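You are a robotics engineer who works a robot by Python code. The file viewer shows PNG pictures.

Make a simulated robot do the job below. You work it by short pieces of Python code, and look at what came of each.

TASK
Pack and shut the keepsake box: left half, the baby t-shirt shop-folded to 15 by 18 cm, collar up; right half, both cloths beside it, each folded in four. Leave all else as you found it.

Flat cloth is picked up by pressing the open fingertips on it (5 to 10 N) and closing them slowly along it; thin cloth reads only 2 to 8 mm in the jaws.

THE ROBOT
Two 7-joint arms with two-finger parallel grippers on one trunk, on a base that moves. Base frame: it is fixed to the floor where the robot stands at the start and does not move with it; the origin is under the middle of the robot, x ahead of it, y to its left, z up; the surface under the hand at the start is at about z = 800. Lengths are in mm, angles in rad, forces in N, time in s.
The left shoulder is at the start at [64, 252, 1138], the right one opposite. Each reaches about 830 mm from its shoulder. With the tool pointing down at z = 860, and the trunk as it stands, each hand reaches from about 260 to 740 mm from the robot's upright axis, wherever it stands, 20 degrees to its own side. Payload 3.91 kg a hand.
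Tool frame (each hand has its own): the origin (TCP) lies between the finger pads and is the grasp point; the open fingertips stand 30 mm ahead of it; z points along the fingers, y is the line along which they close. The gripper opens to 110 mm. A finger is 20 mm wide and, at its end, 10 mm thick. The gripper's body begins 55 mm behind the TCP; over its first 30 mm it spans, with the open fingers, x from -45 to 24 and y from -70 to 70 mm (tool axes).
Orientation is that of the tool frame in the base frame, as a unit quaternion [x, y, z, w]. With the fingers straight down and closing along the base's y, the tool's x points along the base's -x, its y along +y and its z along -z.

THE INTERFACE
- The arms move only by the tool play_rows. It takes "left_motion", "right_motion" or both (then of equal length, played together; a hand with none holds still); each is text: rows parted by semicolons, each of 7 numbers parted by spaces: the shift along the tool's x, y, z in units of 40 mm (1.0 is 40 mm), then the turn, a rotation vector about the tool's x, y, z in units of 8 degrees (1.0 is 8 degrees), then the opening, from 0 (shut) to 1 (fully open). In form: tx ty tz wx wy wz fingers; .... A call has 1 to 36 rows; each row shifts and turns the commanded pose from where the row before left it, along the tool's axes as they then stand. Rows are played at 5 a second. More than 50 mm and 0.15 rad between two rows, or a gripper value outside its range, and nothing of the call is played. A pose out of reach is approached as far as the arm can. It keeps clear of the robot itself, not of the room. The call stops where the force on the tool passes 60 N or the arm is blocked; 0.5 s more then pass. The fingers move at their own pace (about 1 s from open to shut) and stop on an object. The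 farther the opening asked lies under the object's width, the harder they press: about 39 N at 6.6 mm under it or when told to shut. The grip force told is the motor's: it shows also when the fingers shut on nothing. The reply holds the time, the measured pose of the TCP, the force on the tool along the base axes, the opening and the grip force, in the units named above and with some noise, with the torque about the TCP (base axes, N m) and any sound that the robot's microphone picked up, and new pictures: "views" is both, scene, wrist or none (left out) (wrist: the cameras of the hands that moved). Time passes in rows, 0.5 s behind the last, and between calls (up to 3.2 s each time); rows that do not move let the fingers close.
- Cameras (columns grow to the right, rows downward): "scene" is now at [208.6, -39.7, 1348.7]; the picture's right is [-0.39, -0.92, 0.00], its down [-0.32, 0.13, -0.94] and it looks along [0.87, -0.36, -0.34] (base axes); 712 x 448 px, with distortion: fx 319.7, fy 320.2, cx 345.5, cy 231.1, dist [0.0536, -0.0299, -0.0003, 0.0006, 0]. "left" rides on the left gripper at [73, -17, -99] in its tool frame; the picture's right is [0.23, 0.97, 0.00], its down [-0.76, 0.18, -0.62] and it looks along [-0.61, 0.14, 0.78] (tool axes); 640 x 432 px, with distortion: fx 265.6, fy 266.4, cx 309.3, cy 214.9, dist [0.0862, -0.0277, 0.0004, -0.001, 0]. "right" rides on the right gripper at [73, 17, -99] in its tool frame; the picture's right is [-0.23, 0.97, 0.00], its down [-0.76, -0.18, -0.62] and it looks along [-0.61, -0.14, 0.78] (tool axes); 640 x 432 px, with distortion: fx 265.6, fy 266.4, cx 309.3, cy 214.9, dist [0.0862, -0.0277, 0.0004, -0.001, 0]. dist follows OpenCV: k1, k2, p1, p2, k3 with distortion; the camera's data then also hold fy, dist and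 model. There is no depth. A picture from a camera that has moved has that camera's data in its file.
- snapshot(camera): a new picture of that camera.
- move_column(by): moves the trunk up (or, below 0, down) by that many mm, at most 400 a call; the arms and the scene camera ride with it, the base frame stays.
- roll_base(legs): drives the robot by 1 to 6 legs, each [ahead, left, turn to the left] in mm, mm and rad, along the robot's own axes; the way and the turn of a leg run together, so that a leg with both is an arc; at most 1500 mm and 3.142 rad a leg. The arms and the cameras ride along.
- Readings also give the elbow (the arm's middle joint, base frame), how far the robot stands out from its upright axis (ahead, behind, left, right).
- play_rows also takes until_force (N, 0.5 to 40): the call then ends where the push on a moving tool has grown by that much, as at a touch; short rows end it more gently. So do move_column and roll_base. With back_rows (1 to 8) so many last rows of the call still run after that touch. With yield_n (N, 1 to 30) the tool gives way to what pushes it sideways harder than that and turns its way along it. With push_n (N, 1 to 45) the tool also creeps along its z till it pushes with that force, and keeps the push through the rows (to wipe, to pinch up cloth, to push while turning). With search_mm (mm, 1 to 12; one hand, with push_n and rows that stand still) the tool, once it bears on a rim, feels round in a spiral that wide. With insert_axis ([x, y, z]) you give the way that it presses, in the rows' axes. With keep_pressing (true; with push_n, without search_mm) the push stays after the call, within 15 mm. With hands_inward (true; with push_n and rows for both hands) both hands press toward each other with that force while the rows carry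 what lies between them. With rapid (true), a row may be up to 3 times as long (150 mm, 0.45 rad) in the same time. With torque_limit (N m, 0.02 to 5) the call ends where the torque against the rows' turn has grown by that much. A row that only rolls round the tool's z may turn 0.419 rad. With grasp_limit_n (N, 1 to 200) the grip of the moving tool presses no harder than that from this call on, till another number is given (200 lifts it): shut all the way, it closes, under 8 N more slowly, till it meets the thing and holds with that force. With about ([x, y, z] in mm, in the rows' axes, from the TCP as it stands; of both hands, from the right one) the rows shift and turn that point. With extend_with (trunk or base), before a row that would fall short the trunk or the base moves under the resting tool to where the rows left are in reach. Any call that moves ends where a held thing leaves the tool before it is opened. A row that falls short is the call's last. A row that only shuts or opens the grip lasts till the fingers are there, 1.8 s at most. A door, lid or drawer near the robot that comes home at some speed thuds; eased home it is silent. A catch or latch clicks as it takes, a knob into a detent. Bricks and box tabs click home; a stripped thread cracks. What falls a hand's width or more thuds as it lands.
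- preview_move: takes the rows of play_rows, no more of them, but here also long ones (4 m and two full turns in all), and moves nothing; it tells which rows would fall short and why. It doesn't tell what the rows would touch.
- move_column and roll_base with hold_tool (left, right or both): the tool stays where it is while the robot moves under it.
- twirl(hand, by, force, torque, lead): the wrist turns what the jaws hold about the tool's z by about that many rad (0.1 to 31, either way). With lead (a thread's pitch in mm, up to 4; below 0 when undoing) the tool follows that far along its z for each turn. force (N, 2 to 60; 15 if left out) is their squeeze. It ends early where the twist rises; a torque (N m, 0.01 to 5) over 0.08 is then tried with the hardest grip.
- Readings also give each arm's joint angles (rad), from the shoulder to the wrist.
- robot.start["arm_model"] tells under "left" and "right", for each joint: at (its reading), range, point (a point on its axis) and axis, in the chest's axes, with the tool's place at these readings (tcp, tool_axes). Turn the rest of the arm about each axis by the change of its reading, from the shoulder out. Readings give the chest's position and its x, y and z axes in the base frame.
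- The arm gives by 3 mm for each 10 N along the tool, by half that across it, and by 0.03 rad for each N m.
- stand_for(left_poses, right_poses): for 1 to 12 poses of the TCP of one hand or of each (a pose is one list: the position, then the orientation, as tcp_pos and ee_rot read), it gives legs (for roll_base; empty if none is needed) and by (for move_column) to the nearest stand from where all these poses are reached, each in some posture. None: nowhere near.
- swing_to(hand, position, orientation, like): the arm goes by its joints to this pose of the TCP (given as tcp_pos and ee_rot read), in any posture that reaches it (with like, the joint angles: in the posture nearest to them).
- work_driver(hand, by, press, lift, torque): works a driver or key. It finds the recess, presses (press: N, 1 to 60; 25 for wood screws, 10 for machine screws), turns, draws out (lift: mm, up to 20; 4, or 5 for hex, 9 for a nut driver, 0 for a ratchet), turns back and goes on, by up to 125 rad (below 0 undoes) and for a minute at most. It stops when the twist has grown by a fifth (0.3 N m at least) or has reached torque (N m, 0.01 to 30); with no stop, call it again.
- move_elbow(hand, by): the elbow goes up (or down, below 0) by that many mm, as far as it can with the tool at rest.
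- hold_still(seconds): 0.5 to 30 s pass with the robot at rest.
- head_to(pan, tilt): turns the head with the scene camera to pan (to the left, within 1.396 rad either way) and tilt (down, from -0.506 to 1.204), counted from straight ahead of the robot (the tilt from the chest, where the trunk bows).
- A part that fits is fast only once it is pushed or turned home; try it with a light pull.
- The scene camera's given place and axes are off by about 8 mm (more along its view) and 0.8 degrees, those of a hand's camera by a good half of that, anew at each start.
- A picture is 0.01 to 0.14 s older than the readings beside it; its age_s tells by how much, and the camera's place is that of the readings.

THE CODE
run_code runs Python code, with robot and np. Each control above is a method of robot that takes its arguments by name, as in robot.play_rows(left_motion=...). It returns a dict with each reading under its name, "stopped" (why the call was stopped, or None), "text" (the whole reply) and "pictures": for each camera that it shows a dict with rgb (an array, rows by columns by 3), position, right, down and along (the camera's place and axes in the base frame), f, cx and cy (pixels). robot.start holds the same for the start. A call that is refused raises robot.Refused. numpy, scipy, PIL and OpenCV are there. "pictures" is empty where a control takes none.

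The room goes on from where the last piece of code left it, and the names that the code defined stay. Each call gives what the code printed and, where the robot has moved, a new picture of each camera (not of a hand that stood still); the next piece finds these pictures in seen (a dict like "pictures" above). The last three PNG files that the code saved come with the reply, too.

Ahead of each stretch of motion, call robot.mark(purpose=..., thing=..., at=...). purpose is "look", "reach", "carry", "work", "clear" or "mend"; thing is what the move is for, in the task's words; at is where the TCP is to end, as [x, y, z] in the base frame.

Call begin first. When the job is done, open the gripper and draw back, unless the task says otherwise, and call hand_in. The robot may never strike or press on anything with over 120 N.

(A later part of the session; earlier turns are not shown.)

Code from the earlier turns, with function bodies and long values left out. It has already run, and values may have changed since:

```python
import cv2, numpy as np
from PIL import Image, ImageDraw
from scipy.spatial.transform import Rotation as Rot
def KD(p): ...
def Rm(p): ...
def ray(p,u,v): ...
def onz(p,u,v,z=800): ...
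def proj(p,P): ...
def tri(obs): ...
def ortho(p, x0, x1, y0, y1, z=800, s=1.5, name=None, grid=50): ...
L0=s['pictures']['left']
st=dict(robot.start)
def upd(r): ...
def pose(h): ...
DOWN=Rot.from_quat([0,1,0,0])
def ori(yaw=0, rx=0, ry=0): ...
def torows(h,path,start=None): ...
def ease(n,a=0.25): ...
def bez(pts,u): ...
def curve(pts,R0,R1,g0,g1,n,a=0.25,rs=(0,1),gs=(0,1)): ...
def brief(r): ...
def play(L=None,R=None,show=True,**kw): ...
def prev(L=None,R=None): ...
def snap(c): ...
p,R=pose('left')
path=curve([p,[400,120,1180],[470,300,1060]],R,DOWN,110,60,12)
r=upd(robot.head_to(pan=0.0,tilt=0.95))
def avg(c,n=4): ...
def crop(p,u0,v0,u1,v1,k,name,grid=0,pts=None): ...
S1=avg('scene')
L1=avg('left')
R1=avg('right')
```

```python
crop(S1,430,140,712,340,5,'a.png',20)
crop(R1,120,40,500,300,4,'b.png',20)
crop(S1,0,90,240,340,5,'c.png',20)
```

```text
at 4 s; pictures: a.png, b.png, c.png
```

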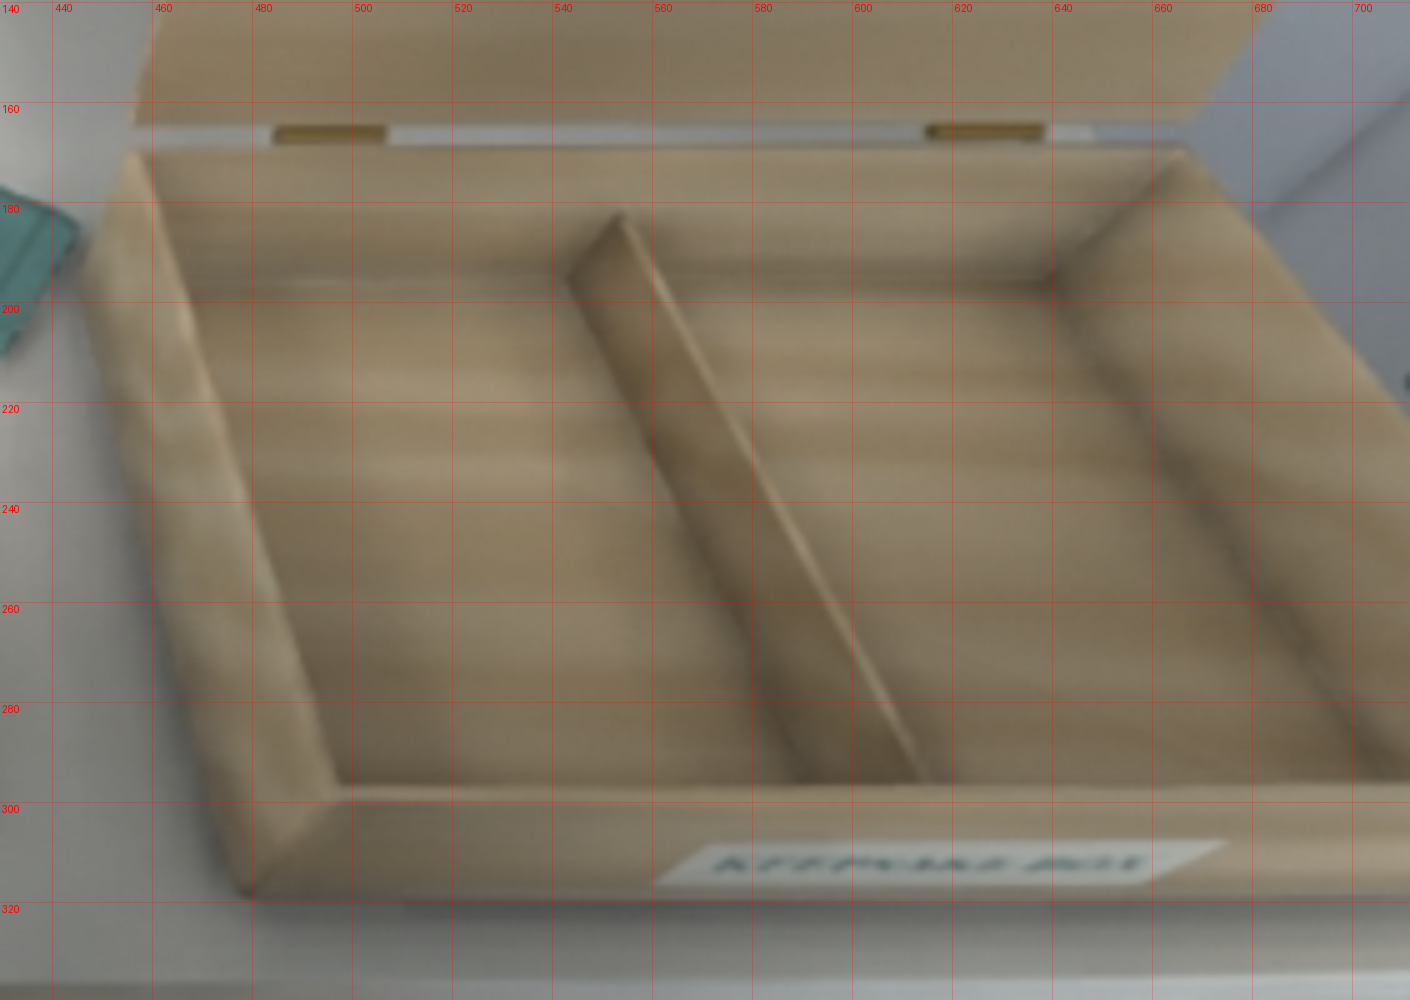

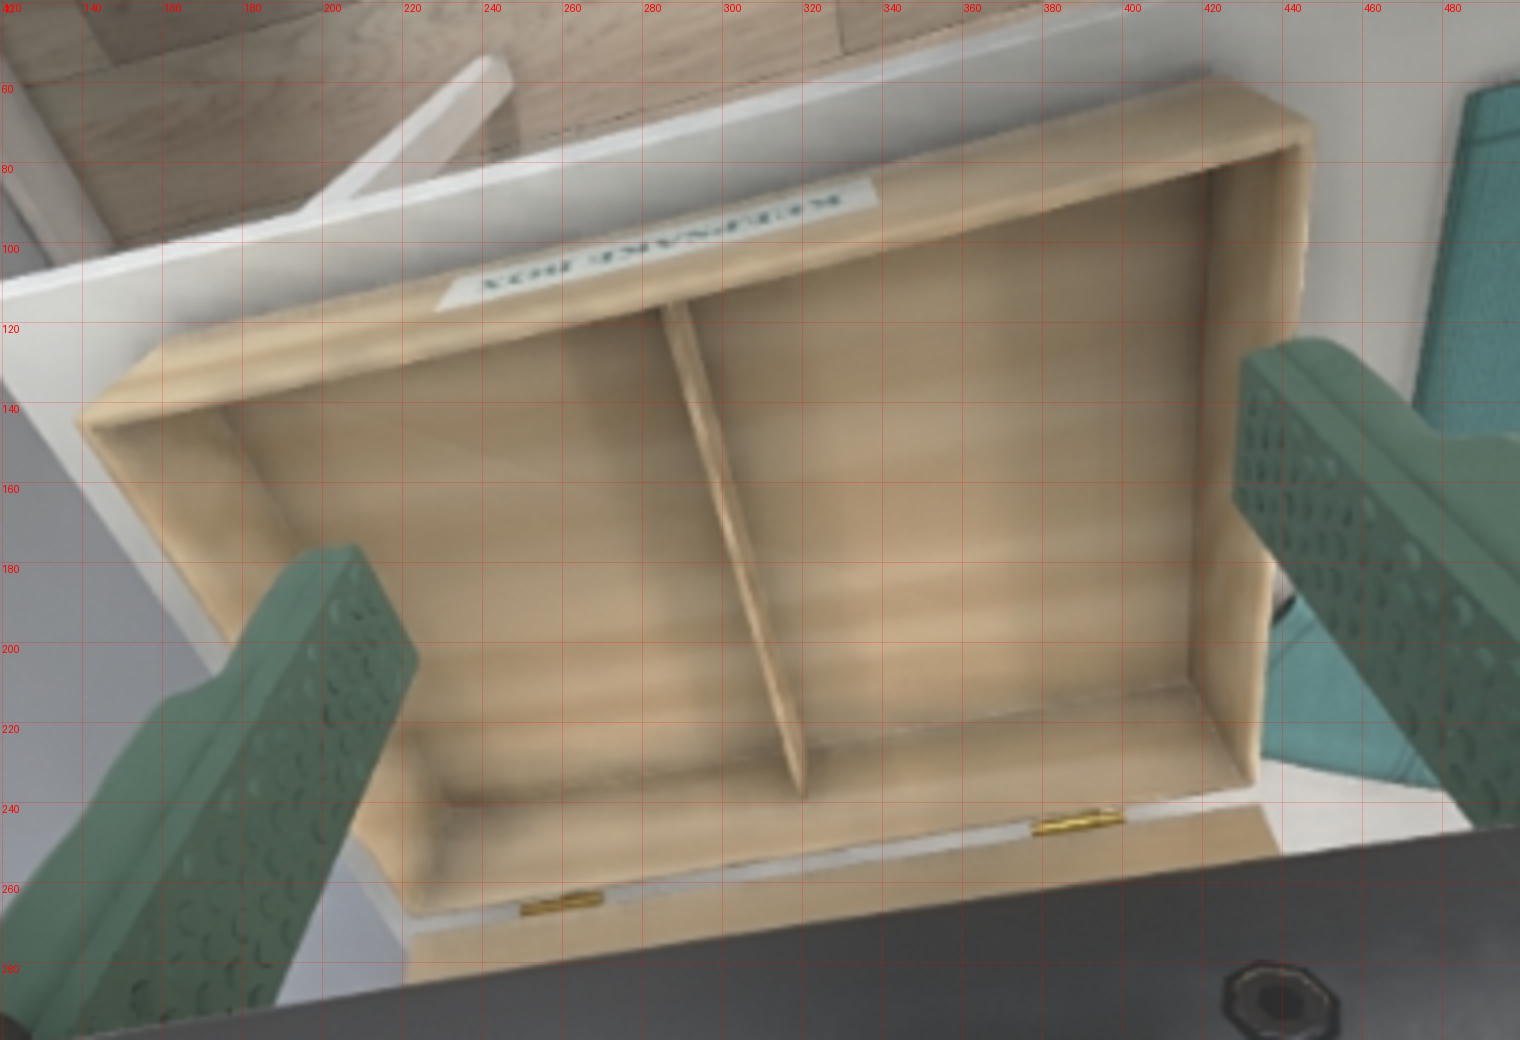

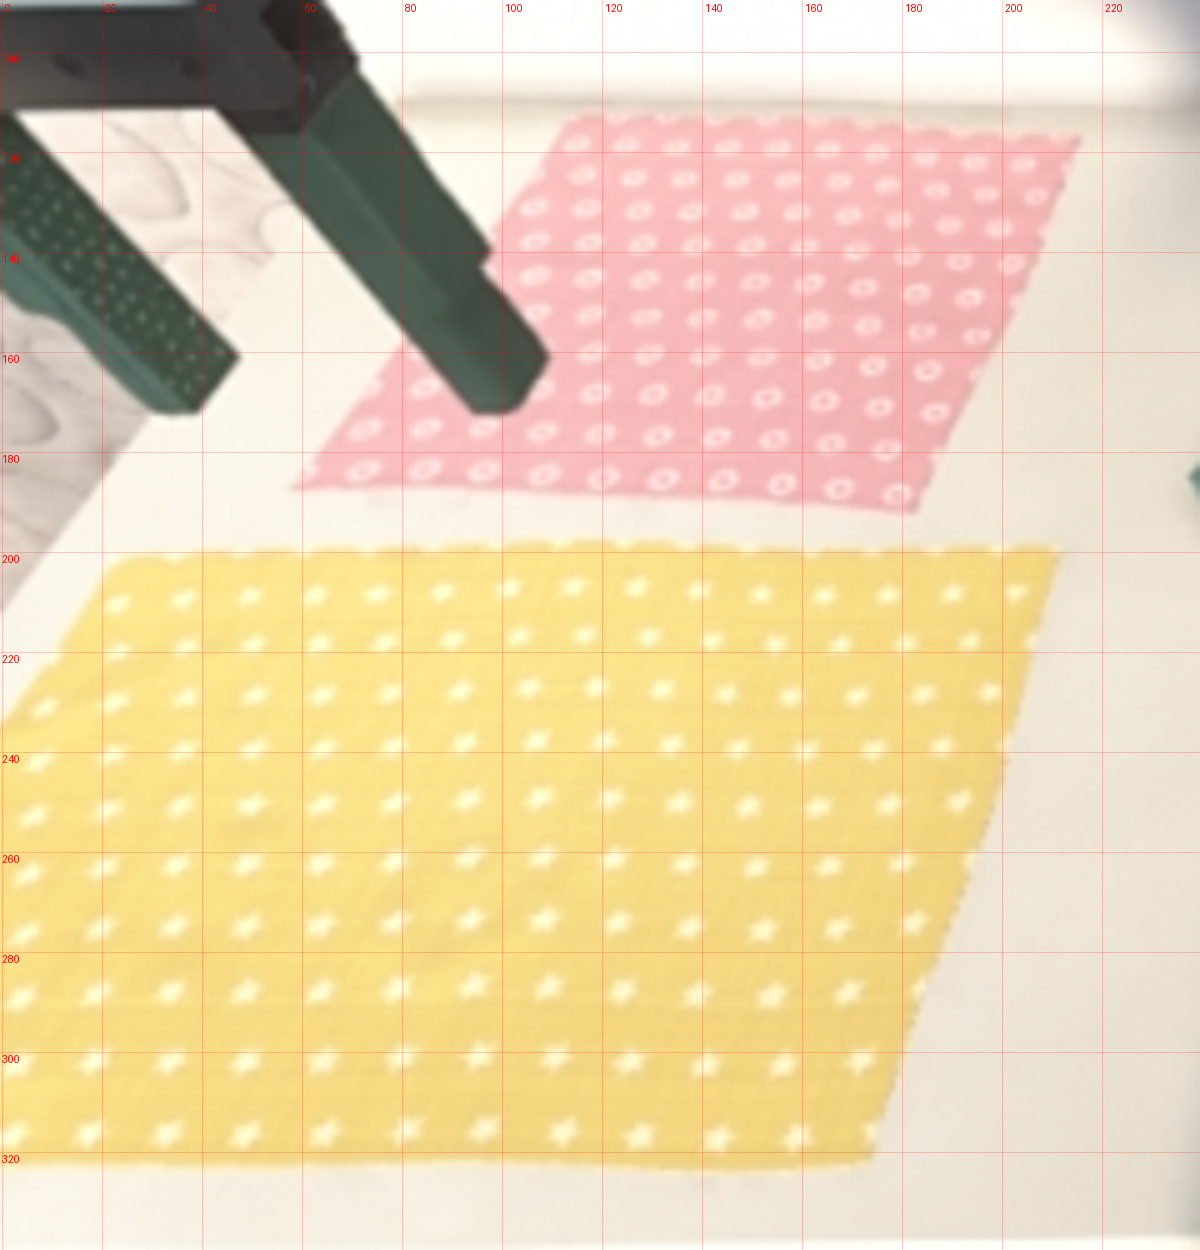

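```python
from scipy.optimize import least_squares
CAL={'scene':np.zeros(6),'left':np.zeros(6),'right':np.zeros(6)}
def fix(p,c,v=None):
    v=CAL[c] if v is None else v
    R=Rm(p); q=dict(p); q['position']=np.array(p['position'])+R.T@v[:3]
    R2=Rot.from_rotvec(np.radians(v[3:])).as_matrix()@R
    q['right'],q['down'],q['along']=R2; return q
def cp(x,y,k,u0,v0): return (x/k+u0-.5,y/k+v0-.5)
pics={'S1':(S1,'scene'),'L0':(L0,'left'),'L1':(L1,'left'),'R1':(R1,'right')}
OBS=[]
def add(pic,d,k,u0,v0):
    for n,(x,y) in d.items(): OBS.append((pic,n,cp(x,y,k,u0,v0)))
add('S1',dict(hemL=(207,986),hemR=(1210,982),pitL=(297,397),pitR=(1115,397),neckL=(583,89),neckR=(823,90),tipL=(78,270),tipR=(1327,270),cuffL=(172,432),cuffR=(1237,430)),6,225,140)
add('L0',dict(hemR=(383,114),hemL=(1218,308),pitR=(347,657),pitL=(1020,780),neckR=(527,970),neckL=(727,995),tipR=(122,738),tipL=(1158,912),cuffR=(243,612),cuffL=(1118,768)),6,180,90)
add('L1',dict(pitL=(683,612),cuffL=(787,593),neckL=(490,887),neckR=(237,849),yFR=(1033,720),pNR=(1180,786)),4,0,0)
add('L1',dict(yNL=(602,43),yFL=(468,216),pNL=(430,226)),1,0.5,0.5)
add('L0',dict(yNL=(1229,343),yFL=(1054,508),pNL=(998,520),yNR=(899,283),yFR=(790,467),bNLin=(361,194),divF=(185,389),labL=(226,124)),2,0,0)
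add('S1',dict(yFR=(1061,546),pNR=(918,514),pNL=(289,490),yFL=(112,560),yNR=(872,1162)),5,0,90)
add('S1',dict(bNLin=(341,786),bFLout=(129,149),bFRout=(1189,146),divF=(621,213),labL=(706,845),labR=(1230,841),labLb=(653,884),h1=(331,134),h2=(985,131),bFRfloor=(1053,283),bNLb=(241,899)),5,430,140)
add('R1',dict(hemR=(1466,96),bNLin=(1300,143),bFLout=(1257,785),bFRout=(411,917),divF=(803,798),labL=(879,204),labR=(434,312),labLb=(869,178),h1=(1078,822),h2=(562,903),bFRfloor=(450,803),bNLb=(1216,73)),4,120,40)
def toolpt(pos,q,v): return np.array(pos)+Rot.from_quat(q).apply(v)
s=robot.start
KN=[('L0',toolpt(s['left_tcp_pos'],s['left_ee_rot'],v),uv) for v,uv in [([10,-55,30],(204.2,134.8)),([-10,-55,30],(204.5,168.7)),([10,55,30],(404.8,178.3)),([-10,55,30],(391.2,203.8))]]
KN+=[('R1',toolpt(st['right_tcp_pos'],st['right_ee_rot'],v),uv) for v,uv in [([10,-55,30],(208.8,175.8)),([-10,-55,30],(224.3,203.8)),([10,55,30],(429.8,128.3)),([-10,55,30],(427.5,163.8))]]
KN+=[('S1',toolpt(st['left_tcp_pos'],st['left_ee_rot'],v),uv) for v,uv in [([-10,29.5,30],(47.5,160.9)),([10,29.5,30],(39.5,171.9)),([10,-29.5,30],(94.1,171.9))]]
for pic,P,uv in KN: print(pic,proj(pics[pic][0],P)[0],uv)
names=sorted({n for _,n,_ in OBS})
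X0=np.array([tri([(pics[p][0],*uv) for p,m,uv in OBS if m==n])[0] for n in names])
shirt=['hemL','hemR','pitL','pitR','neckL','neckR','tipL','tipR','cuffL','cuffR']; flat=['yFR','pNR','pNL','yFL','yNR','yNL','bNLb']
pk=list(pics)
def res(x):
    c={'scene':x[:6],'left':x[6:12],'right':x[12:18]}; zt=x[18]; off=x[19:31].reshape(4,3); X=x[31:].reshape(-1,3); r=[]
    F={}
    for i,k in enumerate(pk):
        F[k]=fix(pics[k][0],pics[k][1],c[pics[k][1]]); F[k]['position']=F[k]['position']+off[i]
    for p,n,uv in OBS: r+=list((proj(F[p],X[names.index(n)])[0]-uv)/0.7)
    for p,P,uv in KN: r+=list((proj(F[p],P+off[pk.index('L1' if p=='S1' else p)])[0]-uv)/1.5)
    r+=list(x[:3]/5)+list(x[3:6]/.5)+list(x[6:9]/2.5)+list(x[9:12]/.3)+list(x[12:15]/2.5)+list(x[15:18]/.3)+list(off[0]/.5)+list(off[1:].ravel()/2)
    r+=[(X[names.index(n),2]-zt-4)/1.5 for n in shirt]+[(X[names.index(n),2]-zt-1)/1.5 for n in flat]
    return np.array(r)
sol=least_squares(res,np.r_[np.zeros(18),800,np.zeros(12),X0.ravel()],loss='soft_l1')
x=sol.x; np.set_printoptions(precision=2)
print('cost',sol.cost,'cal',x[:18].reshape(3,6),'zt',x[18],'off',x[19:31].reshape(4,3))
CAL={'scene':x[:6],'left':x[6:12],'right':x[12:18]}
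np.set_printoptions(precision=1)
PT=dict(zip(names,x[31:].reshape(-1,3)))
for n in names: print(n,PT[n])
```

```text
L0 [205.5 135.1] (204.2, 134.8)
L0 [206.3 170.2] (204.5, 168.7)
L0 [410.  178.8] (404.8, 178.3)
L0 [394.6 207. ] (391.2, 203.8)
R1 [209.  180.8] (208.8, 175.8)
R1 [224.6 208.8] (224.3, 203.8)
R1 [413.5 136.5] (429.8, 128.3)
R1 [412.9 171.5] (427.5, 163.8)
S1 [ 63.2 160.2] (47.5, 160.9)
S1 [ 54.2 172.4] (39.5, 171.9)
S1 [106.9 172.4] (94.1, 171.9)
cost 40.27487918826277 cal [[ 1.79  1.52  3.5  -0.24 -1.13 -0.18]
 [ 1.29  1.77 -3.01 -0.16 -0.13 -0.52]
 [-3.32  1.37  9.11  0.13 -0.06  0.4 ]] zt 795.0371909195816 off [[ 0.   -0.02 -0.03]
 [ 1.36 -0.88  0.96]
 [-0.76  0.1  -0.69]
 [-0.51  1.11  0.3 ]]
bFLout [ 634.6 -217.5  871.5]
bFRfloor [ 624.3 -602.4  805.3]
bFRout [ 635.6 -611.4  869.4]
bNLb [ 376.1 -219.8  795.6]
bNLin [ 380.1 -221.4  873.7]
cuffL [592.  164.6 799.7]
cuffR [ 594.1 -181.4  799.1]
divF [ 629.6 -414.1  840. ]
h1 [ 639.  -292.5  873.7]
h2 [ 641.3 -536.   871.4]
hemL [402.4 127.1 798.9]
hemR [ 402.4 -142.4  799. ]
labL [ 374.6 -335.9  842.4]
labLb [ 374.1 -336.9  814.5]
labR [ 373.8 -487.1  845.6]
neckL [759.9  38.1 798.8]
neckR [759.4 -53.3 799.3]
pNL [655.8 565.3 796.3]
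pNR [645.3 315.8 795.9]
pitL [608.3 128.1 798.8]
pitR [ 607.4 -143.1  799.1]
tipL [665.3 209.8 799.1]
tipR [ 666.  -225.2  799. ]
yFL [620.  615.9 796.1]
yFR [626.8 254.  796.6]
yNL [368.9 614.6 795.4]
yNR [376.3 253.7 795.9]
at 4 s; pictures: none, as the robot has not moved
```

```python
def P7(p,R): return [float(v) for v in p]+[float(v) for v in R.as_quat()]
def sf(L=None,R=None):
    a={}
    if L: a['left_poses']=[P7(*x) for x in L]
    if R: a['right_poses']=[P7(*x) for x in R]
    r=robot.stand_for(**a); print({k:v for k,v in r.items() if k in('legs','by')}, r['text'][:300])
sf([((650,185,828),DOWN),((650,-50,835),DOWN)],[((420,112,828),DOWN),((420,22,835),DOWN)])
sf([((420,112,828),DOWN),((420,22,835),DOWN)],[((650,185,828),DOWN),((650,-50,835),DOWN)])
sf([((735,45,828),DOWN)],[((735,-60,828),DOWN)])
S=fix(S1,'scene')
print('legs',onz(S,172,397,0),onz(S,517,393,0),'band',onz(S,345,430,300),onz(S,345,430,0))
robot.mark(purpose='look',thing='room between base and table',at=st['left_tcp_pos'])
r=upd(robot.head_to(pan=0.0,tilt=1.2)); S2=fix(avg('scene'),'scene'); print(S2['position'],S2['along'])
```

```text
{'legs': [[150.0, 0.0, 0.0]], 'by': -100.0} legs: [[150.0, 0.0, 0.0]]
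by: -100.0
{'legs': [[150.0, 150.0, 0.0]], 'by': -100.0} legs: [[150.0, 150.0, 0.0]]
by: -100.0
{'legs': [[225.0, 0.0, 0.0]], 'by': 0.0} legs: [[225.0, 0.0, 0.0]]
by: 0.0
legs [399.5 592.    0. ] [ 399.8 -641.6    0. ] band [267.8 -15.3 300. ] [290.3 -19.4   0. ]
[ 173.5   -1.7 1270.2] [ 0.4 -0.  -0.9]
at 6 s; pictures: scene
```

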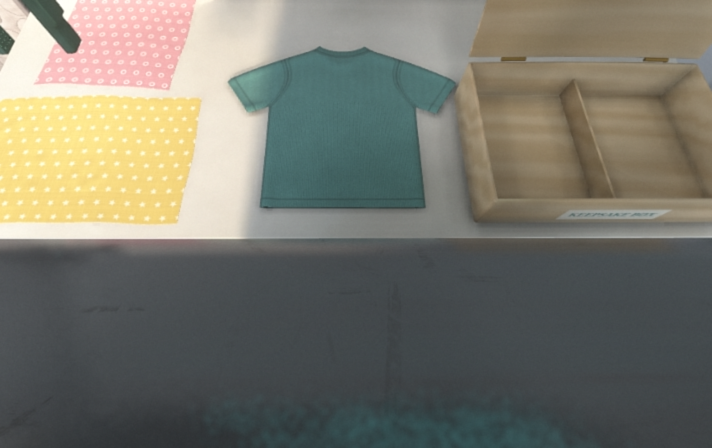

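```python
Lf=fix(L0,'left')
for u in [0,100,200,300,400,500,639]:
    print(u,[onz(Lf,u,0,z)[:2] for z in (0,300,797)])
M=robot.start['arm_model']
def chest(): return np.array(st['chest position']), np.array(st['chest axes']).T
def fk(h,q,ch=None):
    m=M[h]; c,A=ch if ch else chest()
    pts=[np.array(p) for p in m['point']]+[np.array(m['tcp'])]; ax=[np.array(a)/np.linalg.norm(a) for a in m['axis']]; T=np.array(m['tool_axes']).T
    for i in range(7):
        Rr=Rot.from_rotvec(ax[i]*(q[i]-m['at'][i])).as_matrix()
        for j in range(i+1,8): pts[j]=pts[i]+Rr@(pts[j]-pts[i])
        for j in range(i+1,7): ax[j]=Rr@ax[j]
        T=Rr@T
    return [c+A@p for p in pts], A@T
for h in ['left','right']:
    P,T=fk(h,st[h+'_joint angles']); print(h,np.array(P),st[h+'_tcp_pos'],st[h+'_elbow']); print(np.round(T,2))
    print([round(float(np.linalg.norm(P[i+1]-P[i])),1) for i in range(7)])
print(st['chest position'],st['chest axes'])
```

```text
0 [array([  516.6, -1145.1]), array([ 448.3, -895.1]), array([ 335.2, -480.9])]
100 [array([ 432.3, -794.5]), array([ 383.5, -625.5]), array([ 302.7, -345.6])]
200 [array([ 342.6, -444.2]), array([ 314.5, -356.2]), array([ 268.1, -210.5])]
300 [array([254.6, -86.3]), array([246.9, -81.1]), array([234.1, -72.5])]
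400 [array([173.1, 275. ]), array([184.2, 196.7]), array([202.7,  66.9])]
500 [array([ 97.1, 633.3]), array([125.8, 472.1]), array([173.4, 205.1])]
639 [array([ -18.3, 1132.5]), array([ 37.1, 855.9]), array([128.9, 397.7])]
left [[  63.7  182.  1136.8]
 [  63.7  252.  1136.8]
 [ 115.   336.6 1150.1]
 [ 259.2  518.1 1188.2]
 [ 341.8  461.7 1212. ]
 [ 470.1  301.3 1250. ]
 [ 470.1  301.  1195. ]
 [ 470.1  300.3 1059.9]] [470.3, 299.8, 1059.8] [259.9, 518.0, 1188.0]
[[-1.  0.  0.]
 [ 0.  1. -0.]
 [-0. -0. -1.]]
[70.0, 99.8, 234.9, 102.8, 208.9, 55.0, 135.1]
right [[  63.7 -182.  1136.8]
 [  63.7 -252.  1136.8]
 [  65.7 -342.9 1178. ]
 [  98.2 -549.9 1284.1]
 [ 188.  -503.4 1302.3]
 [ 343.2 -363.7 1307.7]
 [ 343.4 -363.8 1252.8]
 [ 343.8 -364.  1117.7]] [343.6, -363.8, 1117.6] [97.8, -549.9, 1284.0]
[[-1.  0.  0.]
 [ 0.  1. -0.]
 [-0. -0. -1.]]
[70.0, 99.9, 234.8, 102.8, 208.9, 55.0, 135.1]
[45.8, 0.0, 1145.8] [[0.8927, 0.0, -0.4507], [0.0, 1.0, 0.0], [0.4507, 0.0, 0.8927]]
at 6 s; pictures: none, as the robot has not moved
```

```python
robot.mark(purpose='reach',thing='baby t-shirt',at=[600,360,1060])
r=upd(robot.head_to(pan=0.0,tilt=0.93))
r=upd(robot.roll_base(legs=[[130,60,0]])); brief(r); print(st['stands out'])
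S3=fix(avg('scene'),'scene')
ZT=796
ortho(S3,330,930,-450,450,z=799,s=1.6,name='o1.png');
```

```text
stopped: None
left pos [602.2, 359.4, 1059.8] z [-0.0, -0.0, -1.0] y [0.0, 1.0, -0.0] F [0.0, 0.0, -0.2] gap 59.1 grip 0.1 elb [393.0, 576.9, 1187.9] q [2.292, 1.007, -1.548, 1.887, -1.363, 1.751, -2.244]
right pos [475.9, -304.4, 1117.8] z [0.01, -0.0, -1.0] y [0.01, 1.0, -0.0] F [-0.3, 0.4, 0.2] gap 109.9 grip 0.1 elb [231.1, -490.0, 1284.0] q [0.419, 1.997, 0.422, 2.194, -1.019, 1.595, -2.398]
robot x, y, heading: [132.8, 60.4, 0.001] | chest position: [177.9, 59.5, 1145.8]
[520.0, 290.0, 590.0, 630.0]
at 9 s; pictures: scene, right, left, o1.png
```

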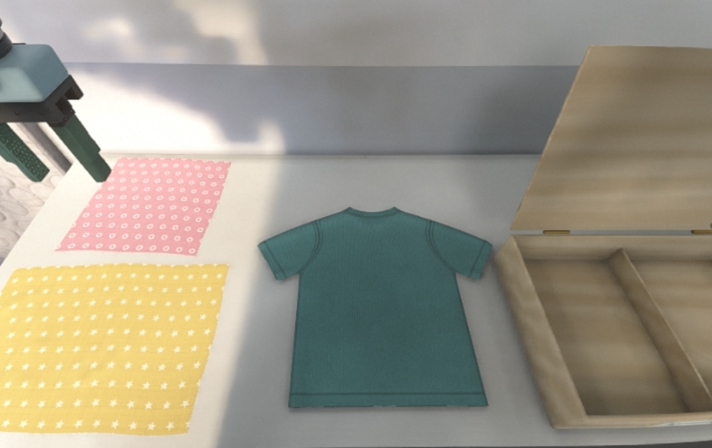

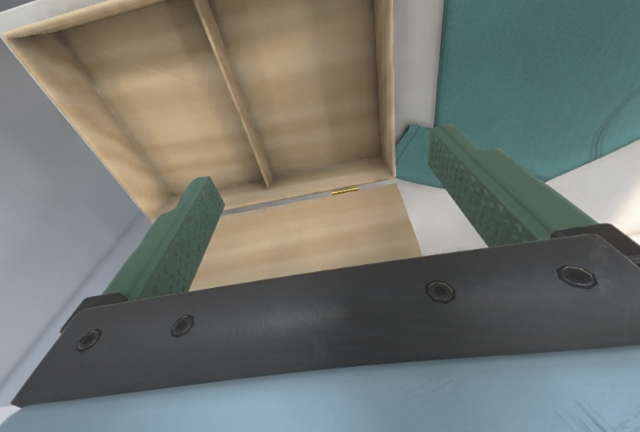

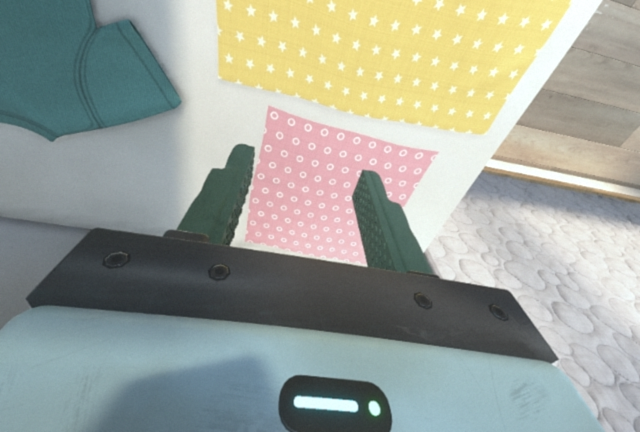

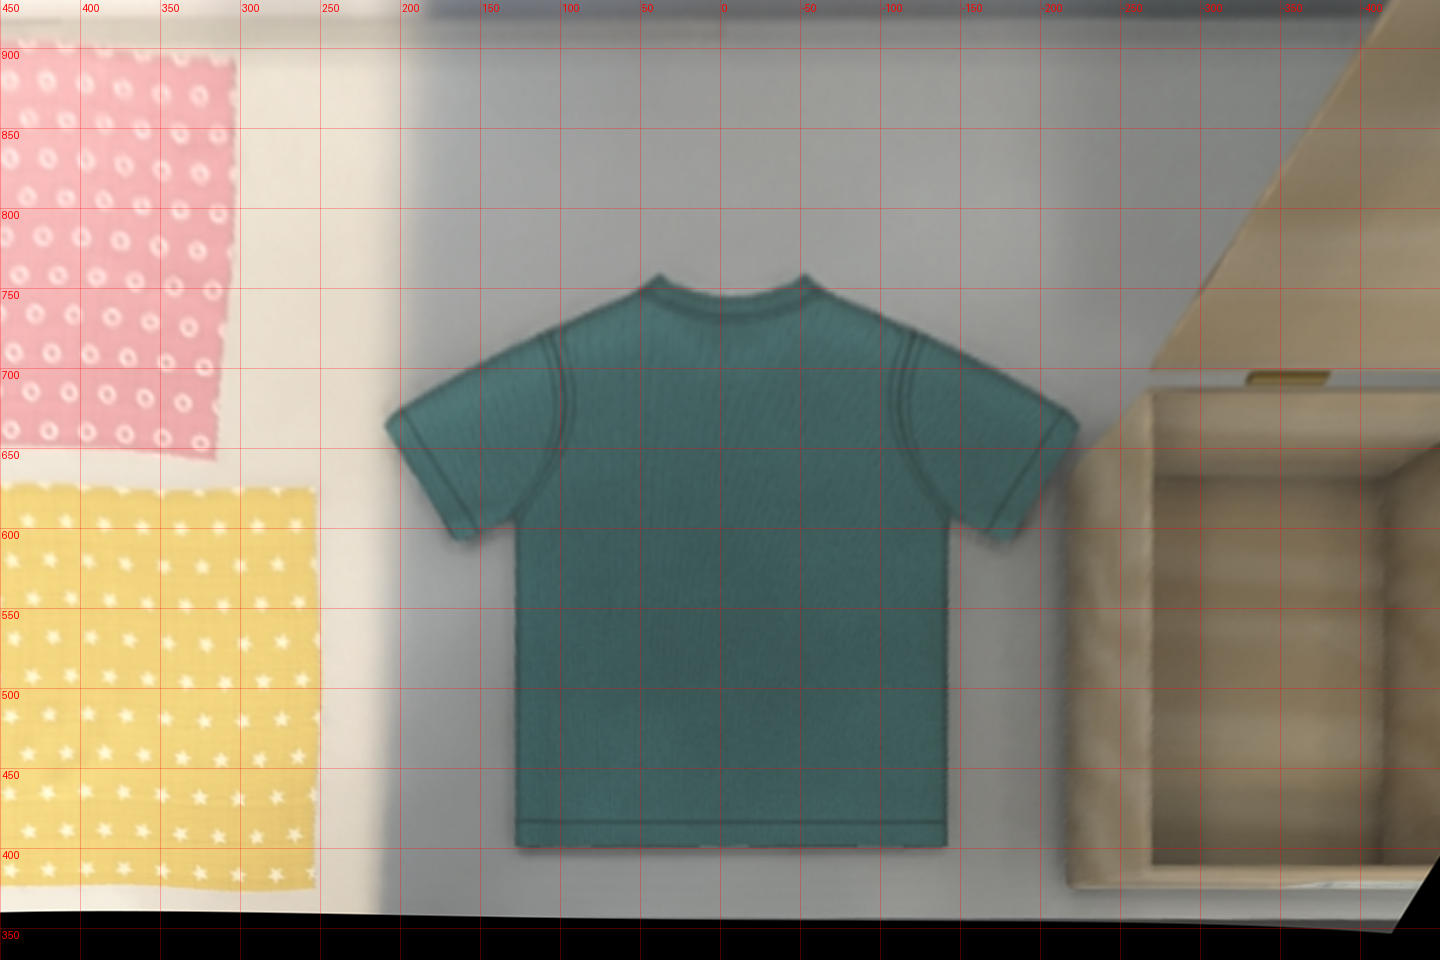

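```python
pl,Rl=pose('left'); pr,Rr=pose('right')
GL=np.array([655,174,858.]); GR=np.array([425,105,858.])
n=14
AL=curve([pl,[640,230,1020],[655,174,960],GL],Rl,DOWN,59,32,n)
AR=curve([pr,[470,-120,1000],[425,105,960],GR],Rr,DOWN,110,28,n,gs=(0,.7))
prev(L=AL,R=AR)
def tip(p,R): return np.array(p,float)-R.apply([0,0,30])   # TCP for a fingertip place
T35=ori(rx=35); print(T35.apply([0,0,1]))
FL=[(GL-[0,0,30],DOWN,0),(tip([655,229,810],DOWN),DOWN,0),(tip([655,137,875],ori(rx=15)),ori(rx=15),0),(tip([655,54,815],T35),T35,0)]
FR=[(GR-[0,0,30],DOWN,0),(tip([425,160,810],DOWN),DOWN,0),(tip([425,137,830],ori(rx=15)),ori(rx=15),0),(tip([425,118,815],T35),T35,0)]
prev(L=AL+FL,R=AR+FR)
```

```text
right hand would fall short: row 9, 10, 11, 12, 13 (row 9: joint 2 at its end (1 is at the shoulder); short by 46.0 mm and 0.017 rad; another posture of the arm reaches the last pose; with extend_with the robot looks for a place from which the rows are in reach)
[ 0.   0.6 -0.8]
right hand would fall short: row 9, 10, 11, 12, 13, 14, 15, 16, 17, 18 (row 9: joint 2 at its end (1 is at the shoulder); short by 46.0 mm and 0.017 rad; another posture of the arm reaches the last pose; with extend_with the robot looks for a place from which the rows are in reach)
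at 9 s; pictures: scene
```

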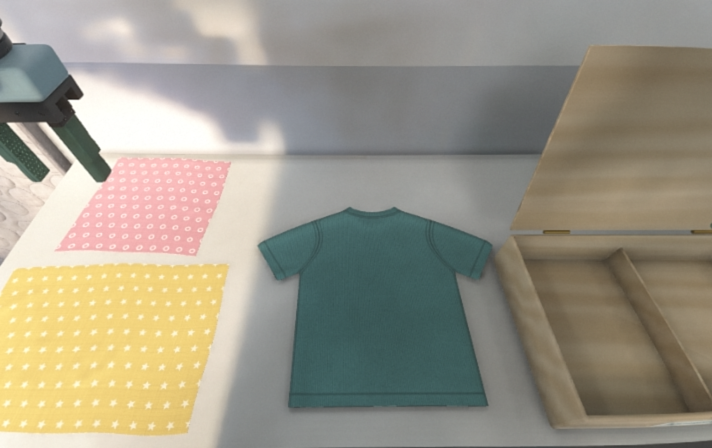

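```python
def ik(h,p,R,q0,ch=None,w=0.02,qref=None):
    lo,hi=np.array(M[h]['range']).T; qref=np.array(q0 if qref is None else qref)
    def f(q):
        P,T=fk(h,q,ch)
        return np.r_[(P[-1]-p)/10,(Rot.from_matrix(T)*R.inv()).as_rotvec()*20,w*(q-qref)]
    so=least_squares(f,np.clip(q0,lo+.02,hi-.02),bounds=(lo+.01,hi-.01))
    return so.x,np.linalg.norm(so.fun[:6])
np.set_printoptions(precision=2)
for q0 in [[2.2,0.3,-1.4,1.7,-1.2,1.7,-1.5],[1.8,0.3,-1.0,1.7,-1.0,1.5,-1.5],[1.5,0.3,-0.8,1.7,-0.8,1.3,-1.5]]:
    q,e=ik('right',np.array([430,80,930.]),DOWN,q0,w=0.1); P,T=fk('right',q); print(q,e,'elbow',P[3])
qg,e=ik('right',np.array([430,80,930.]),DOWN,[1.8,0.3,-1.0,1.7,-1.0,1.5,-1.5],w=0.1)
q0=np.array(st['right_joint angles'])
for t in np.linspace(0,1,9):
    P,T=fk('right',q0+(qg-q0)*t); print(round(t,2),'tcp',P[-1].round(),'wrist',P[5].round(),'elbow',P[3].round(),'z',T[:,2])
np.set_printoptions(precision=1)
```

```text
[ 2.03  0.15 -1.62  2.14 -1.6   1.53 -1.15] 0.0005944779147696923 elbow [ 529.28 -211.9  1133.03]
[ 1.9   0.15 -1.52  2.14 -1.67  1.67 -1.16] 0.0006992103807053733 elbow [ 526.2  -211.82 1091.37]
[ 1.85  0.14 -1.48  2.14 -1.69  1.72 -1.16] 0.0008262773892366253 elbow [ 524.06 -210.83 1077.5 ]
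0.0 tcp [ 476. -305. 1118.] wrist [ 475. -304. 1308.] elbow [ 230. -490. 1284.] z [ 0. -0. -1.]
0.12 tcp [ 476. -327. 1075.] wrist [ 474. -358. 1263.] elbow [ 216. -518. 1210.] z [ 0.01  0.16 -0.99]
0.25 tcp [ 485. -313. 1027.] wrist [ 487. -373. 1207.] elbow [ 229. -525. 1133.] z [-0.01  0.32 -0.95]
0.38 tcp [ 499. -263.  986.] wrist [ 511. -345. 1157.] elbow [ 268. -511. 1066.] z [-0.06  0.43 -0.9 ]
0.5 tcp [ 511. -188.  962.] wrist [ 538. -280. 1126.] elbow [ 326. -477. 1020.] z [-0.14  0.48 -0.86]
0.62 tcp [ 510. -102.  953.] wrist [ 550. -189. 1118.] elbow [ 392. -426. 1001.] z [-0.21  0.45 -0.86]
0.75 tcp [491. -21. 952.] wrist [ 536.  -87. 1124.] elbow [ 454. -362. 1010.] z [-0.24  0.35 -0.91]
0.88 tcp [460.  42. 946.] wrist [ 493.    7. 1130.] elbow [ 501. -289. 1043.] z [-0.17  0.19 -0.97]
1.0 tcp [430.  80. 930.] wrist [ 430.   80. 1120.] elbow [ 526. -212. 1091.] z [-0. -0. -1.]
at 9 s; pictures: none, as the robot has not moved
```

```python
robot.mark(purpose='reach',thing='baby t-shirt, left hem corner',at=[425,105,828])
qg,e=ik('right',np.array([428,95,930.]),DOWN,[2.0,0.15,-1.6,2.1,-1.6,1.5,-1.15],w=0.1)
r=upd(robot.swing_to(hand='right',position=[428,95,930],orientation=[0,1,0,0],like=[float(v) for v in qg])); brief(r)
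pl,Rl=pose('left'); pr,Rr=pose('right')
n=10
AL=curve([pl,[640,230,1020],[655,174,960],GL],Rl,DOWN,59,32,n)
AR=curve([pr,[425,105,900],GR],Rr,DOWN,110,28,n,gs=(0,.8))
prev(L=AL+FL,R=AR+FR);
```

```text
stopped: None
left pos [603.0, 359.6, 1059.4] z [-0.0, -0.0, -1.0] y [0.0, 1.0, -0.0] F [0.0, -0.2, -0.2] gap 59.1 grip 0.1 elb [393.0, 576.9, 1187.9] q [2.293, 1.007, -1.548, 1.885, -1.363, 1.752, -2.244]
right pos [451.9, 30.1, 941.3] z [-0.04, 0.37, -0.93] y [0.06, 0.93, 0.37] F [-0.2, -0.2, -0.1] gap 109.9 grip 0.0 elb [493.0, -344.1, 1165.0] q [-0.988, 2.583, 1.391, 2.346, -1.628, 1.037, -1.293]
robot x, y, heading: [133.0, 60.4, 0.001] | chest position: [178.7, 59.7, 1144.9]
right hand would fall short: row 12 (row 12: the arm would meet the robot's body; short by 19.0 mm and 0.0 rad; another posture of the arm reaches the last pose; with extend_with the robot looks for a place from which the rows are in reach)
at 14 s; pictures: scene, right
```

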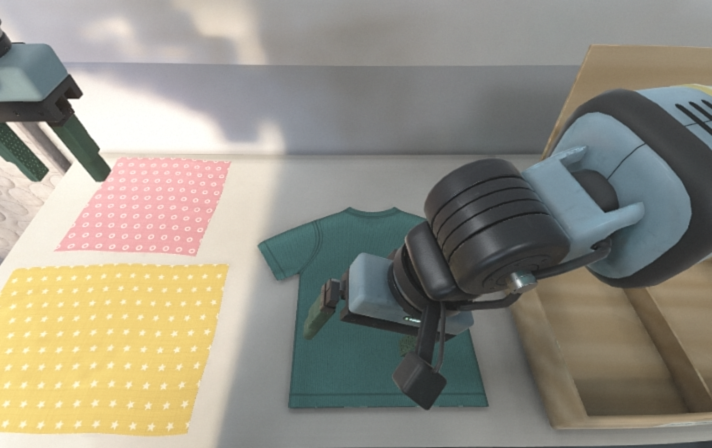

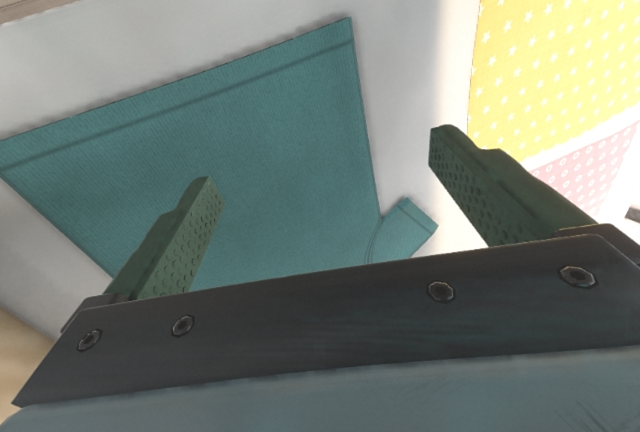

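```python
print(r['text']); print(qg.round(2).tolist())
```

```text
clock: 14.1
left_tcp_pos: [603.0, 359.6, 1059.4]
left_ee_rot: [0.001, 1.0, -0.002, -0.001]
left_ft_force: [0.0, -0.2, -0.2]
left_wrist_torque: [0.02, 0.0, 0.0]
left_finger_gap: 59.1
left_grasp_force: 0.1
left_joint angles: [2.293, 1.007, -1.548, 1.885, -1.363, 1.752, -2.244]
left_elbow: [393.0, 576.9, 1187.9]
right_tcp_pos: [451.9, 30.1, 941.3]
right_ee_rot: [0.027, 0.981, 0.189, -0.026]
right_ft_force: [-0.2, -0.2, -0.1]
right_wrist_torque: [0.03, -0.03, -0.02]
right_finger_gap: 109.9
right_grasp_force: 0.0
right_joint angles: [-0.988, 2.583, 1.391, 2.346, -1.628, 1.037, -1.293]
right_elbow: [493.0, -344.1, 1165.0]
trunk travel left (down, up): [-400.0, 114.0]
robot x, y, heading: [133.0, 60.4, 0.001]
stands out: [520.0, 290.0, 590.0, 470.0]
chest position: [178.7, 59.7, 1144.9]
chest axes: [[0.8923, 0.0, -0.4515], [0.0, 1.0, 0.0], [0.4515, 0.0, 0.8923]]
head pan, tilt: [0.002, 0.93]
[2.03, 0.1, -1.62, 2.1, -1.6, 1.54, -1.14]
at 14 s; pictures: none, as the robot has not moved
```

```python
pr,Rr=pose('right')
r=robot.preview_move(right_motion='0 0 0 0 0 0 1'); print({k:v for k,v in r.items() if k!='pictures'})
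for tgt in [[425,105,858],[425,105,828],[425,160,840],[425,60,858],[425,0,858],[480,105,858]]:
    print(tgt); prev(R=curve([pr,tgt],Rr,DOWN,110,28,8))
```

```text
{'stopped': None, 'text': 'every row is in reach', 'every row is in reach': ''}
[425, 105, 858]
every row is in reach
[425, 105, 828]
every row is in reach
[425, 160, 840]
right hand would fall short: row 8 (row 8: the arm would meet the robot's body; short by 11.0 mm and 0.035 rad; no clear posture reaches the last pose from here; it does with the base 71.0 mm ahead and 71.0 to the left; it does with the tool turned by [0.175, 0.192, -0.07] rad about the base axes; with extend_with the robot looks for a place from which the rows are in reach)
[425, 60, 858]
every row is in reach
[425, 0, 858]
every row is in reach
[480, 105, 858]
every row is in reach
at 14 s; pictures: scene
```

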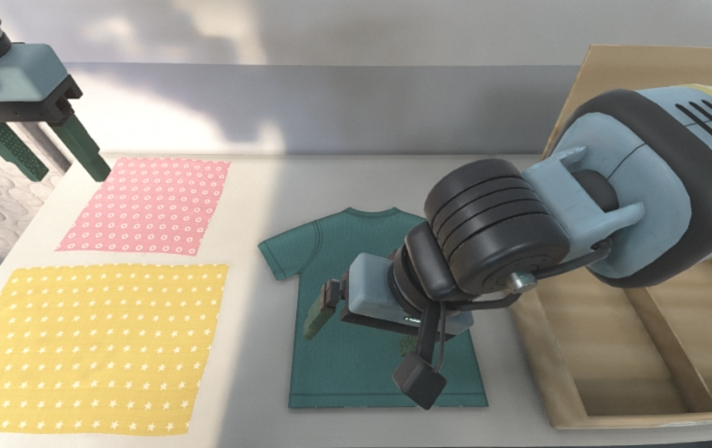

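```python
for rows in ['0 -20 0 0 0 0 1','0 -25 0 0 0 0 1','0 0.5 0 0 0 0 1','0 1.2 0 0 0 0 1','0 2.5 0 0 0 0 1','0 0 0 0 0 20 1','0 0 0 0 0 -20 1; 0 0 0 0 0 -10 1']:
    print(rows,'->',robot.preview_move(right_motion=rows)['text'])
pr,Rr=pose('right'); sh=fk('right',st['right_joint angles'])[0][1]
for d in (800,1000):
    print(d,'actual',np.linalg.norm(pr+Rr.apply([0,-d,-190])-sh)-642,'commanded',np.linalg.norm(np.array([428,95,930])+DOWN.apply([0,-d,-190])-sh)-642)
q0=np.array(st['right_joint angles'])
for t in np.linspace(0,1,11):
    P,T=fk('right',q0+(qg-q0)*t); print(round(t,2),'tcp',P[-1].round(),'wrist',P[5].round(),'elbow',P[3].round(),'z',T[:,2])
```

```text
0 -20 0 0 0 0 1 -> right hand would fall short: row 1 (row 1: joint 4 at its end (1 is at the shoulder); short by 619.0 mm and 0.0 rad; another posture of the arm reaches the last pose; with extend_with the robot looks for a place from which the rows are in reach)
0 -25 0 0 0 0 1 -> right hand would fall short: row 1 (row 1: joint 4 at its end (1 is at the shoulder); short by 819.0 mm and 0.0 rad; no clear posture reaches the last pose from here; it does with the base 0.0 mm ahead and -200.0 to the left; with extend_with the robot looks for a place from which the rows are in reach)
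0 0.5 0 0 0 0 1 -> every row is in reach
0 1.2 0 0 0 0 1 -> every row is in reach
0 2.5 0 0 0 0 1 -> every row is in reach
0 0 0 0 0 20 1 -> every row is in reach
0 0 0 0 0 -20 1; 0 0 0 0 0 -10 1 -> right hand would fall short: row 1, 2 (row 1: joint 7 at its end (1 is at the shoulder); short by 1.0 mm and 0.908 rad; another posture of the arm reaches the last pose; with extend_with the robot looks for a place from which the rows are in reach)
800 actual 59.473874508983045 commanded -79.25307551617834
1000 actual 247.9110233794887 commanded 107.50924011382278
0.0 tcp [452.  30. 941.] wrist [ 459.  -41. 1117.] elbow [ 493. -344. 1165.] z [-0.   0.4 -0.9]
0.1 tcp [ 531. -100.  946.] wrist [ 501. -128. 1131.] elbow [ 430. -414. 1224.] z [ 0.2  0.1 -1. ]
0.2 tcp [ 557. -222.  965.] wrist [ 512. -226. 1150.] elbow [ 348. -471. 1240.] z [ 0.2  0.  -1. ]
0.3 tcp [ 545. -304.  965.] wrist [ 499. -309. 1149.] elbow [ 272. -510. 1208.] z [ 0.2  0.  -1. ]
0.4 tcp [ 527. -325.  938.] wrist [ 485. -355. 1121.] elbow [ 228. -525. 1140.] z [ 0.2  0.2 -1. ]
0.5 tcp [ 525. -283.  906.] wrist [ 490. -350. 1080.] elbow [ 230. -516. 1059.] z [ 0.2  0.4 -0.9]
0.6 tcp [ 534. -192.  895.] wrist [ 515. -294. 1054.] elbow [ 279. -482.  992.] z [ 0.1  0.5 -0.8]
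0.7 tcp [530. -81. 912.] wrist [ 539. -199. 1061.] elbow [ 358. -428.  963.] z [-0.   0.6 -0.8]
0.8 tcp [500.  19. 938.] wrist [ 535.  -86. 1093.] elbow [ 442. -358.  982.] z [-0.2  0.5 -0.8]
0.9 tcp [455.  81. 945.] wrist [ 492.   20. 1121.] elbow [ 506. -279. 1043.] z [-0.2  0.3 -0.9]
1.0 tcp [429.  95. 929.] wrist [ 429.   95. 1119.] elbow [ 531. -196. 1130.] z [-0. -0. -1.]
at 14 s; pictures: scene
```

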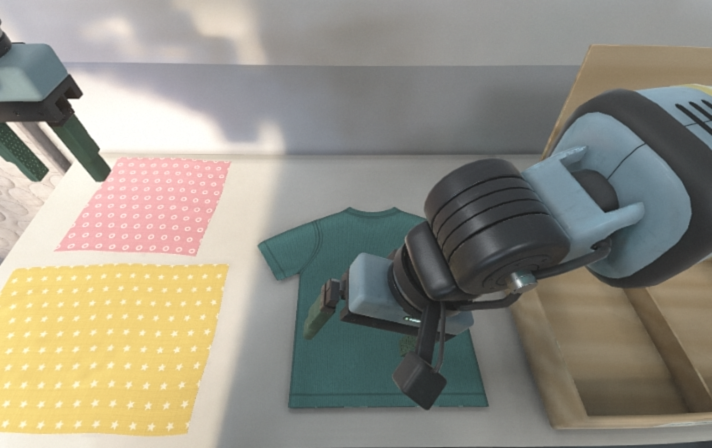

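```python
robot.mark(purpose='mend',thing='right arm posture',at=[452,30,961])
pr,Rr=pose('right')
r=play(R=[(pr+[0,0,20],Rr,110)]); print(r['text'])
print(robot.preview_move(right_motion='0 2.5 0 0 0 0 1')['text'])
```

```text
stopped: stopped in row 1 (right hand): the arm was blocked; the commanded pose is now the measured one
left pos [603.0, 359.6, 1059.3] z [-0.0, -0.0, -1.0] y [0.0, 1.0, -0.0] F [-0.1, -0.2, -0.2] gap 59.1 grip 0.1 elb [393.0, 576.9, 1187.9] q [2.293, 1.007, -1.548, 1.885, -1.363, 1.752, -2.244]
right pos [451.9, 30.1, 941.3] z [-0.04, 0.37, -0.93] y [0.06, 0.93, 0.37] F [0.0, -0.3, -0.1] gap 109.9 grip 0.1 elb [493.0, -344.1, 1165.0] q [-0.988, 2.583, 1.391, 2.346, -1.628, 1.037, -1.293]
right joints allow a turn about the tool's z of: [0.0, 0.0] | robot x, y, heading: [133.0, 60.4, 0.001] | chest position: [178.7, 59.7, 1144.9] | stops so far: 1 | stopped in row 1 (right hand): the arm was blocked; the commanded pose is now the measured one
clock: 15.5
left_tcp_pos: [603.0, 359.6, 1059.3]
left_ee_rot: [0.001, 1.0, -0.002, -0.001]
left_ft_force: [-0.1, -0.2, -0.2]
left_wrist_torque: [0.02, 0.0, 0.0]
left_finger_gap: 59.1
left_grasp_force: 0.1
left_joint angles: [2.293, 1.007, -1.548, 1.885, -1.363, 1.752, -2.244]
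left_elbow: [393.0, 576.9, 1187.9]
right_tcp_pos: [451.9, 30.1, 941.3]
right_ee_rot: [0.027, 0.981, 0.189, -0.026]
right_ft_force: [0.0, -0.3, -0.1]
right_wrist_torque: [0.04, 0.0, -0.01]
right_finger_gap: 109.9
right_grasp_force: 0.1
right_joint angles: [-0.988, 2.583, 1.391, 2.346, -1.628, 1.037, -1.293]
right_elbow: [493.0, -344.1, 1165.0]
right joints allow a turn about the tool's z of: [0.0, 0.0]
trunk travel left (down, up): [-400.0, 115.0]
robot x, y, heading: [133.0, 60.4, 0.001]
stands out: [520.0, 290.0, 590.0, 470.0]
chest position: [178.7, 59.7, 1144.9]
chest axes: [[0.8923, 0.0, -0.4515], [0.0, 1.0, 0.0], [0.4515, 0.0, 0.8923]]
head pan, tilt: [0.002, 0.93]
stops so far: 1
stopped in row 1 (right hand): the arm was blocked; the commanded pose is now the measured one
right hand would fall short: row 1 (row 1: joint 2 at its end (1 is at the shoulder); short by 100.0 mm and 0.0 rad; another posture of the arm reaches the last pose; with extend_with the robot looks for a place from which the rows are in reach)
at 15 s; pictures: scene
```

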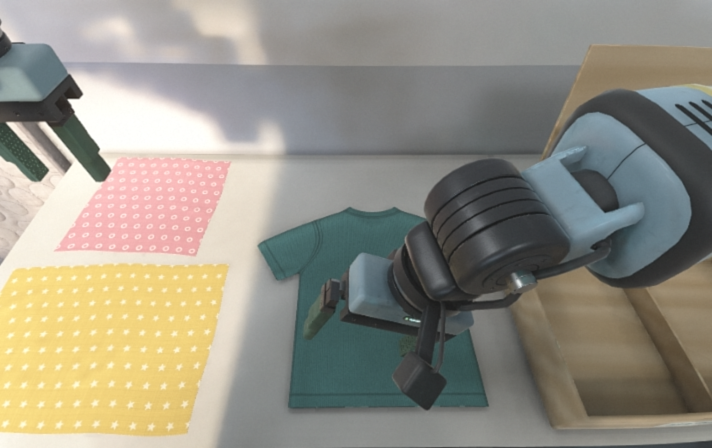

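```python
q0=np.array(st['right_joint angles'])
def wrist_solve(h,q4,R,qw):
    f=lambda w:(Rot.from_matrix(fk(h,np.r_[q4,w])[1])*R.inv()).as_rotvec()
    so=least_squares(f,qw); return np.r_[q4,so.x]
np.set_printoptions(precision=2)
for q4 in [[-1.05,1.2,1.2,2.2],[-1.05,1.2,1.1,2.2],[-1.05,1.15,1.6,2.2]]:
    q1=wrist_solve('right',np.array(q4),DOWN,q0[4:]); print('goal',q1)
    for t in np.linspace(0,1,6):
        P,T=fk('right',q0+(q1-q0)*t); print('  ',round(t,2),'tcp',P[-1].round(),'wrist',P[5].round(),'elbow',P[3].round(),'z',T[:,2])
```

```text
goal [-1.05  1.2   1.2   2.2  -1.78  1.32 -2.85]
   0.0 tcp [452.  30. 941.] wrist [ 459.  -41. 1117.] elbow [ 493. -344. 1165.] z [-0.04  0.37 -0.93]
   0.2 tcp [512. -60. 927.] wrist [ 499. -120. 1107.] elbow [ 441. -419. 1154.] z [ 0.07  0.32 -0.95]
   0.4 tcp [ 538. -166.  909.] wrist [ 514. -209. 1093.] elbow [ 370. -478. 1144.] z [ 0.13  0.23 -0.97]
   0.6 tcp [ 526. -276.  889.] wrist [ 501. -301. 1076.] elbow [ 286. -514. 1134.] z [ 0.13  0.13 -0.98]
   0.8 tcp [ 477. -377.  869.] wrist [ 460. -386. 1058.] elbow [ 194. -526. 1126.] z [ 0.08  0.05 -1.  ]
   1.0 tcp [ 395. -457.  849.] wrist [ 395. -457. 1039.] elbow [ 103. -513. 1120.] z [ 0.  0. -1.]
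goal [-1.05  1.2   1.1   2.2  -1.84  1.25 -2.83]
   0.0 tcp [452.  30. 941.] wrist [ 459.  -41. 1117.] elbow [ 493. -344. 1165.] z [-0.04  0.37 -0.93]
   0.2 tcp [511. -61. 921.] wrist [ 499. -121. 1101.] elbow [ 441. -419. 1154.] z [ 0.07  0.32 -0.95]
   0.4 tcp [ 535. -167.  898.] wrist [ 512. -211. 1082.] elbow [ 370. -478. 1143.] z [ 0.12  0.23 -0.97]
   0.6 tcp [ 521. -277.  873.] wrist [ 497. -302. 1059.] elbow [ 285. -514. 1132.] z [ 0.13  0.13 -0.98]
   0.8 tcp [ 469. -376.  846.] wrist [ 453. -385. 1035.] elbow [ 193. -526. 1124.] z [ 0.08  0.05 -1.  ]
   1.0 tcp [ 385. -452.  821.] wrist [ 385. -452. 1011.] elbow [ 102. -512. 1117.] z [ 0.  0. -1.]
goal [-1.05  1.15  1.6   2.2  -1.54  1.65 -2.93]
   0.0 tcp [452.  30. 941.] wrist [ 459.  -41. 1117.] elbow [ 493. -344. 1165.] z [-0.04  0.37 -0.93]
   0.2 tcp [515. -62. 949.] wrist [ 500. -120. 1129.] elbow [ 439. -422. 1156.] z [ 0.08  0.31 -0.95]
   0.4 tcp [ 543. -172.  954.] wrist [ 516. -212. 1137.] elbow [ 365. -481. 1148.] z [ 0.14  0.21 -0.97]
   0.6 tcp [ 530. -287.  957.] wrist [ 504. -308. 1144.] elbow [ 277. -517. 1140.] z [ 0.14  0.11 -0.98]
   0.8 tcp [ 479. -392.  960.] wrist [ 462. -398. 1149.] elbow [ 182. -526. 1135.] z [ 0.09  0.03 -1.  ]
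   1.0 tcp [ 394. -474.  965.] wrist [ 394. -474. 1155.] elbow [  88. -508. 1131.] z [ 0.  0. -1.]
at 15 s; pictures: none, as the robot has not moved
```

```python
qa=np.array([-1.07,1.2,1.68,2.2,-1.5,1.7,-2.4]); P,T=fk('right',qa); print(P[-1],T[:,2])
robot.mark(purpose='mend',thing='right arm posture',at=P[-1].round().tolist())
r=upd(robot.swing_to(hand='right',position=P[-1].tolist(),orientation=Rot.from_matrix(T).as_quat().tolist(),like=qa.tolist())); brief(r)
```

```text
[ 404.   -464.06  984.85] [-0.01 -0.   -1.  ]
stopped: None
left pos [603.1, 359.7, 1059.3] z [-0.0, -0.0, -1.0] y [0.0, 1.0, -0.0] F [-0.1, -0.2, -0.1] gap 59.1 grip 0.1 elb [392.1, 577.1, 1189.9] q [2.285, 1.009, -1.552, 1.887, -1.367, 1.745, -2.246]
right pos [403.7, -464.3, 985.2] z [-0.01, -0.0, -1.0] y [0.46, 0.89, -0.01] F [-0.2, 0.2, -0.3] gap 109.9 grip 0.0 elb [104.8, -512.9, 1126.9] q [-0.969, 1.203, 1.595, 2.197, -1.522, 1.735, -2.402]
robot x, y, heading: [133.0, 60.5, 0.001] | chest position: [177.9, 59.9, 1147.8] | stops so far: 1
at 19 s; pictures: scene, right
```

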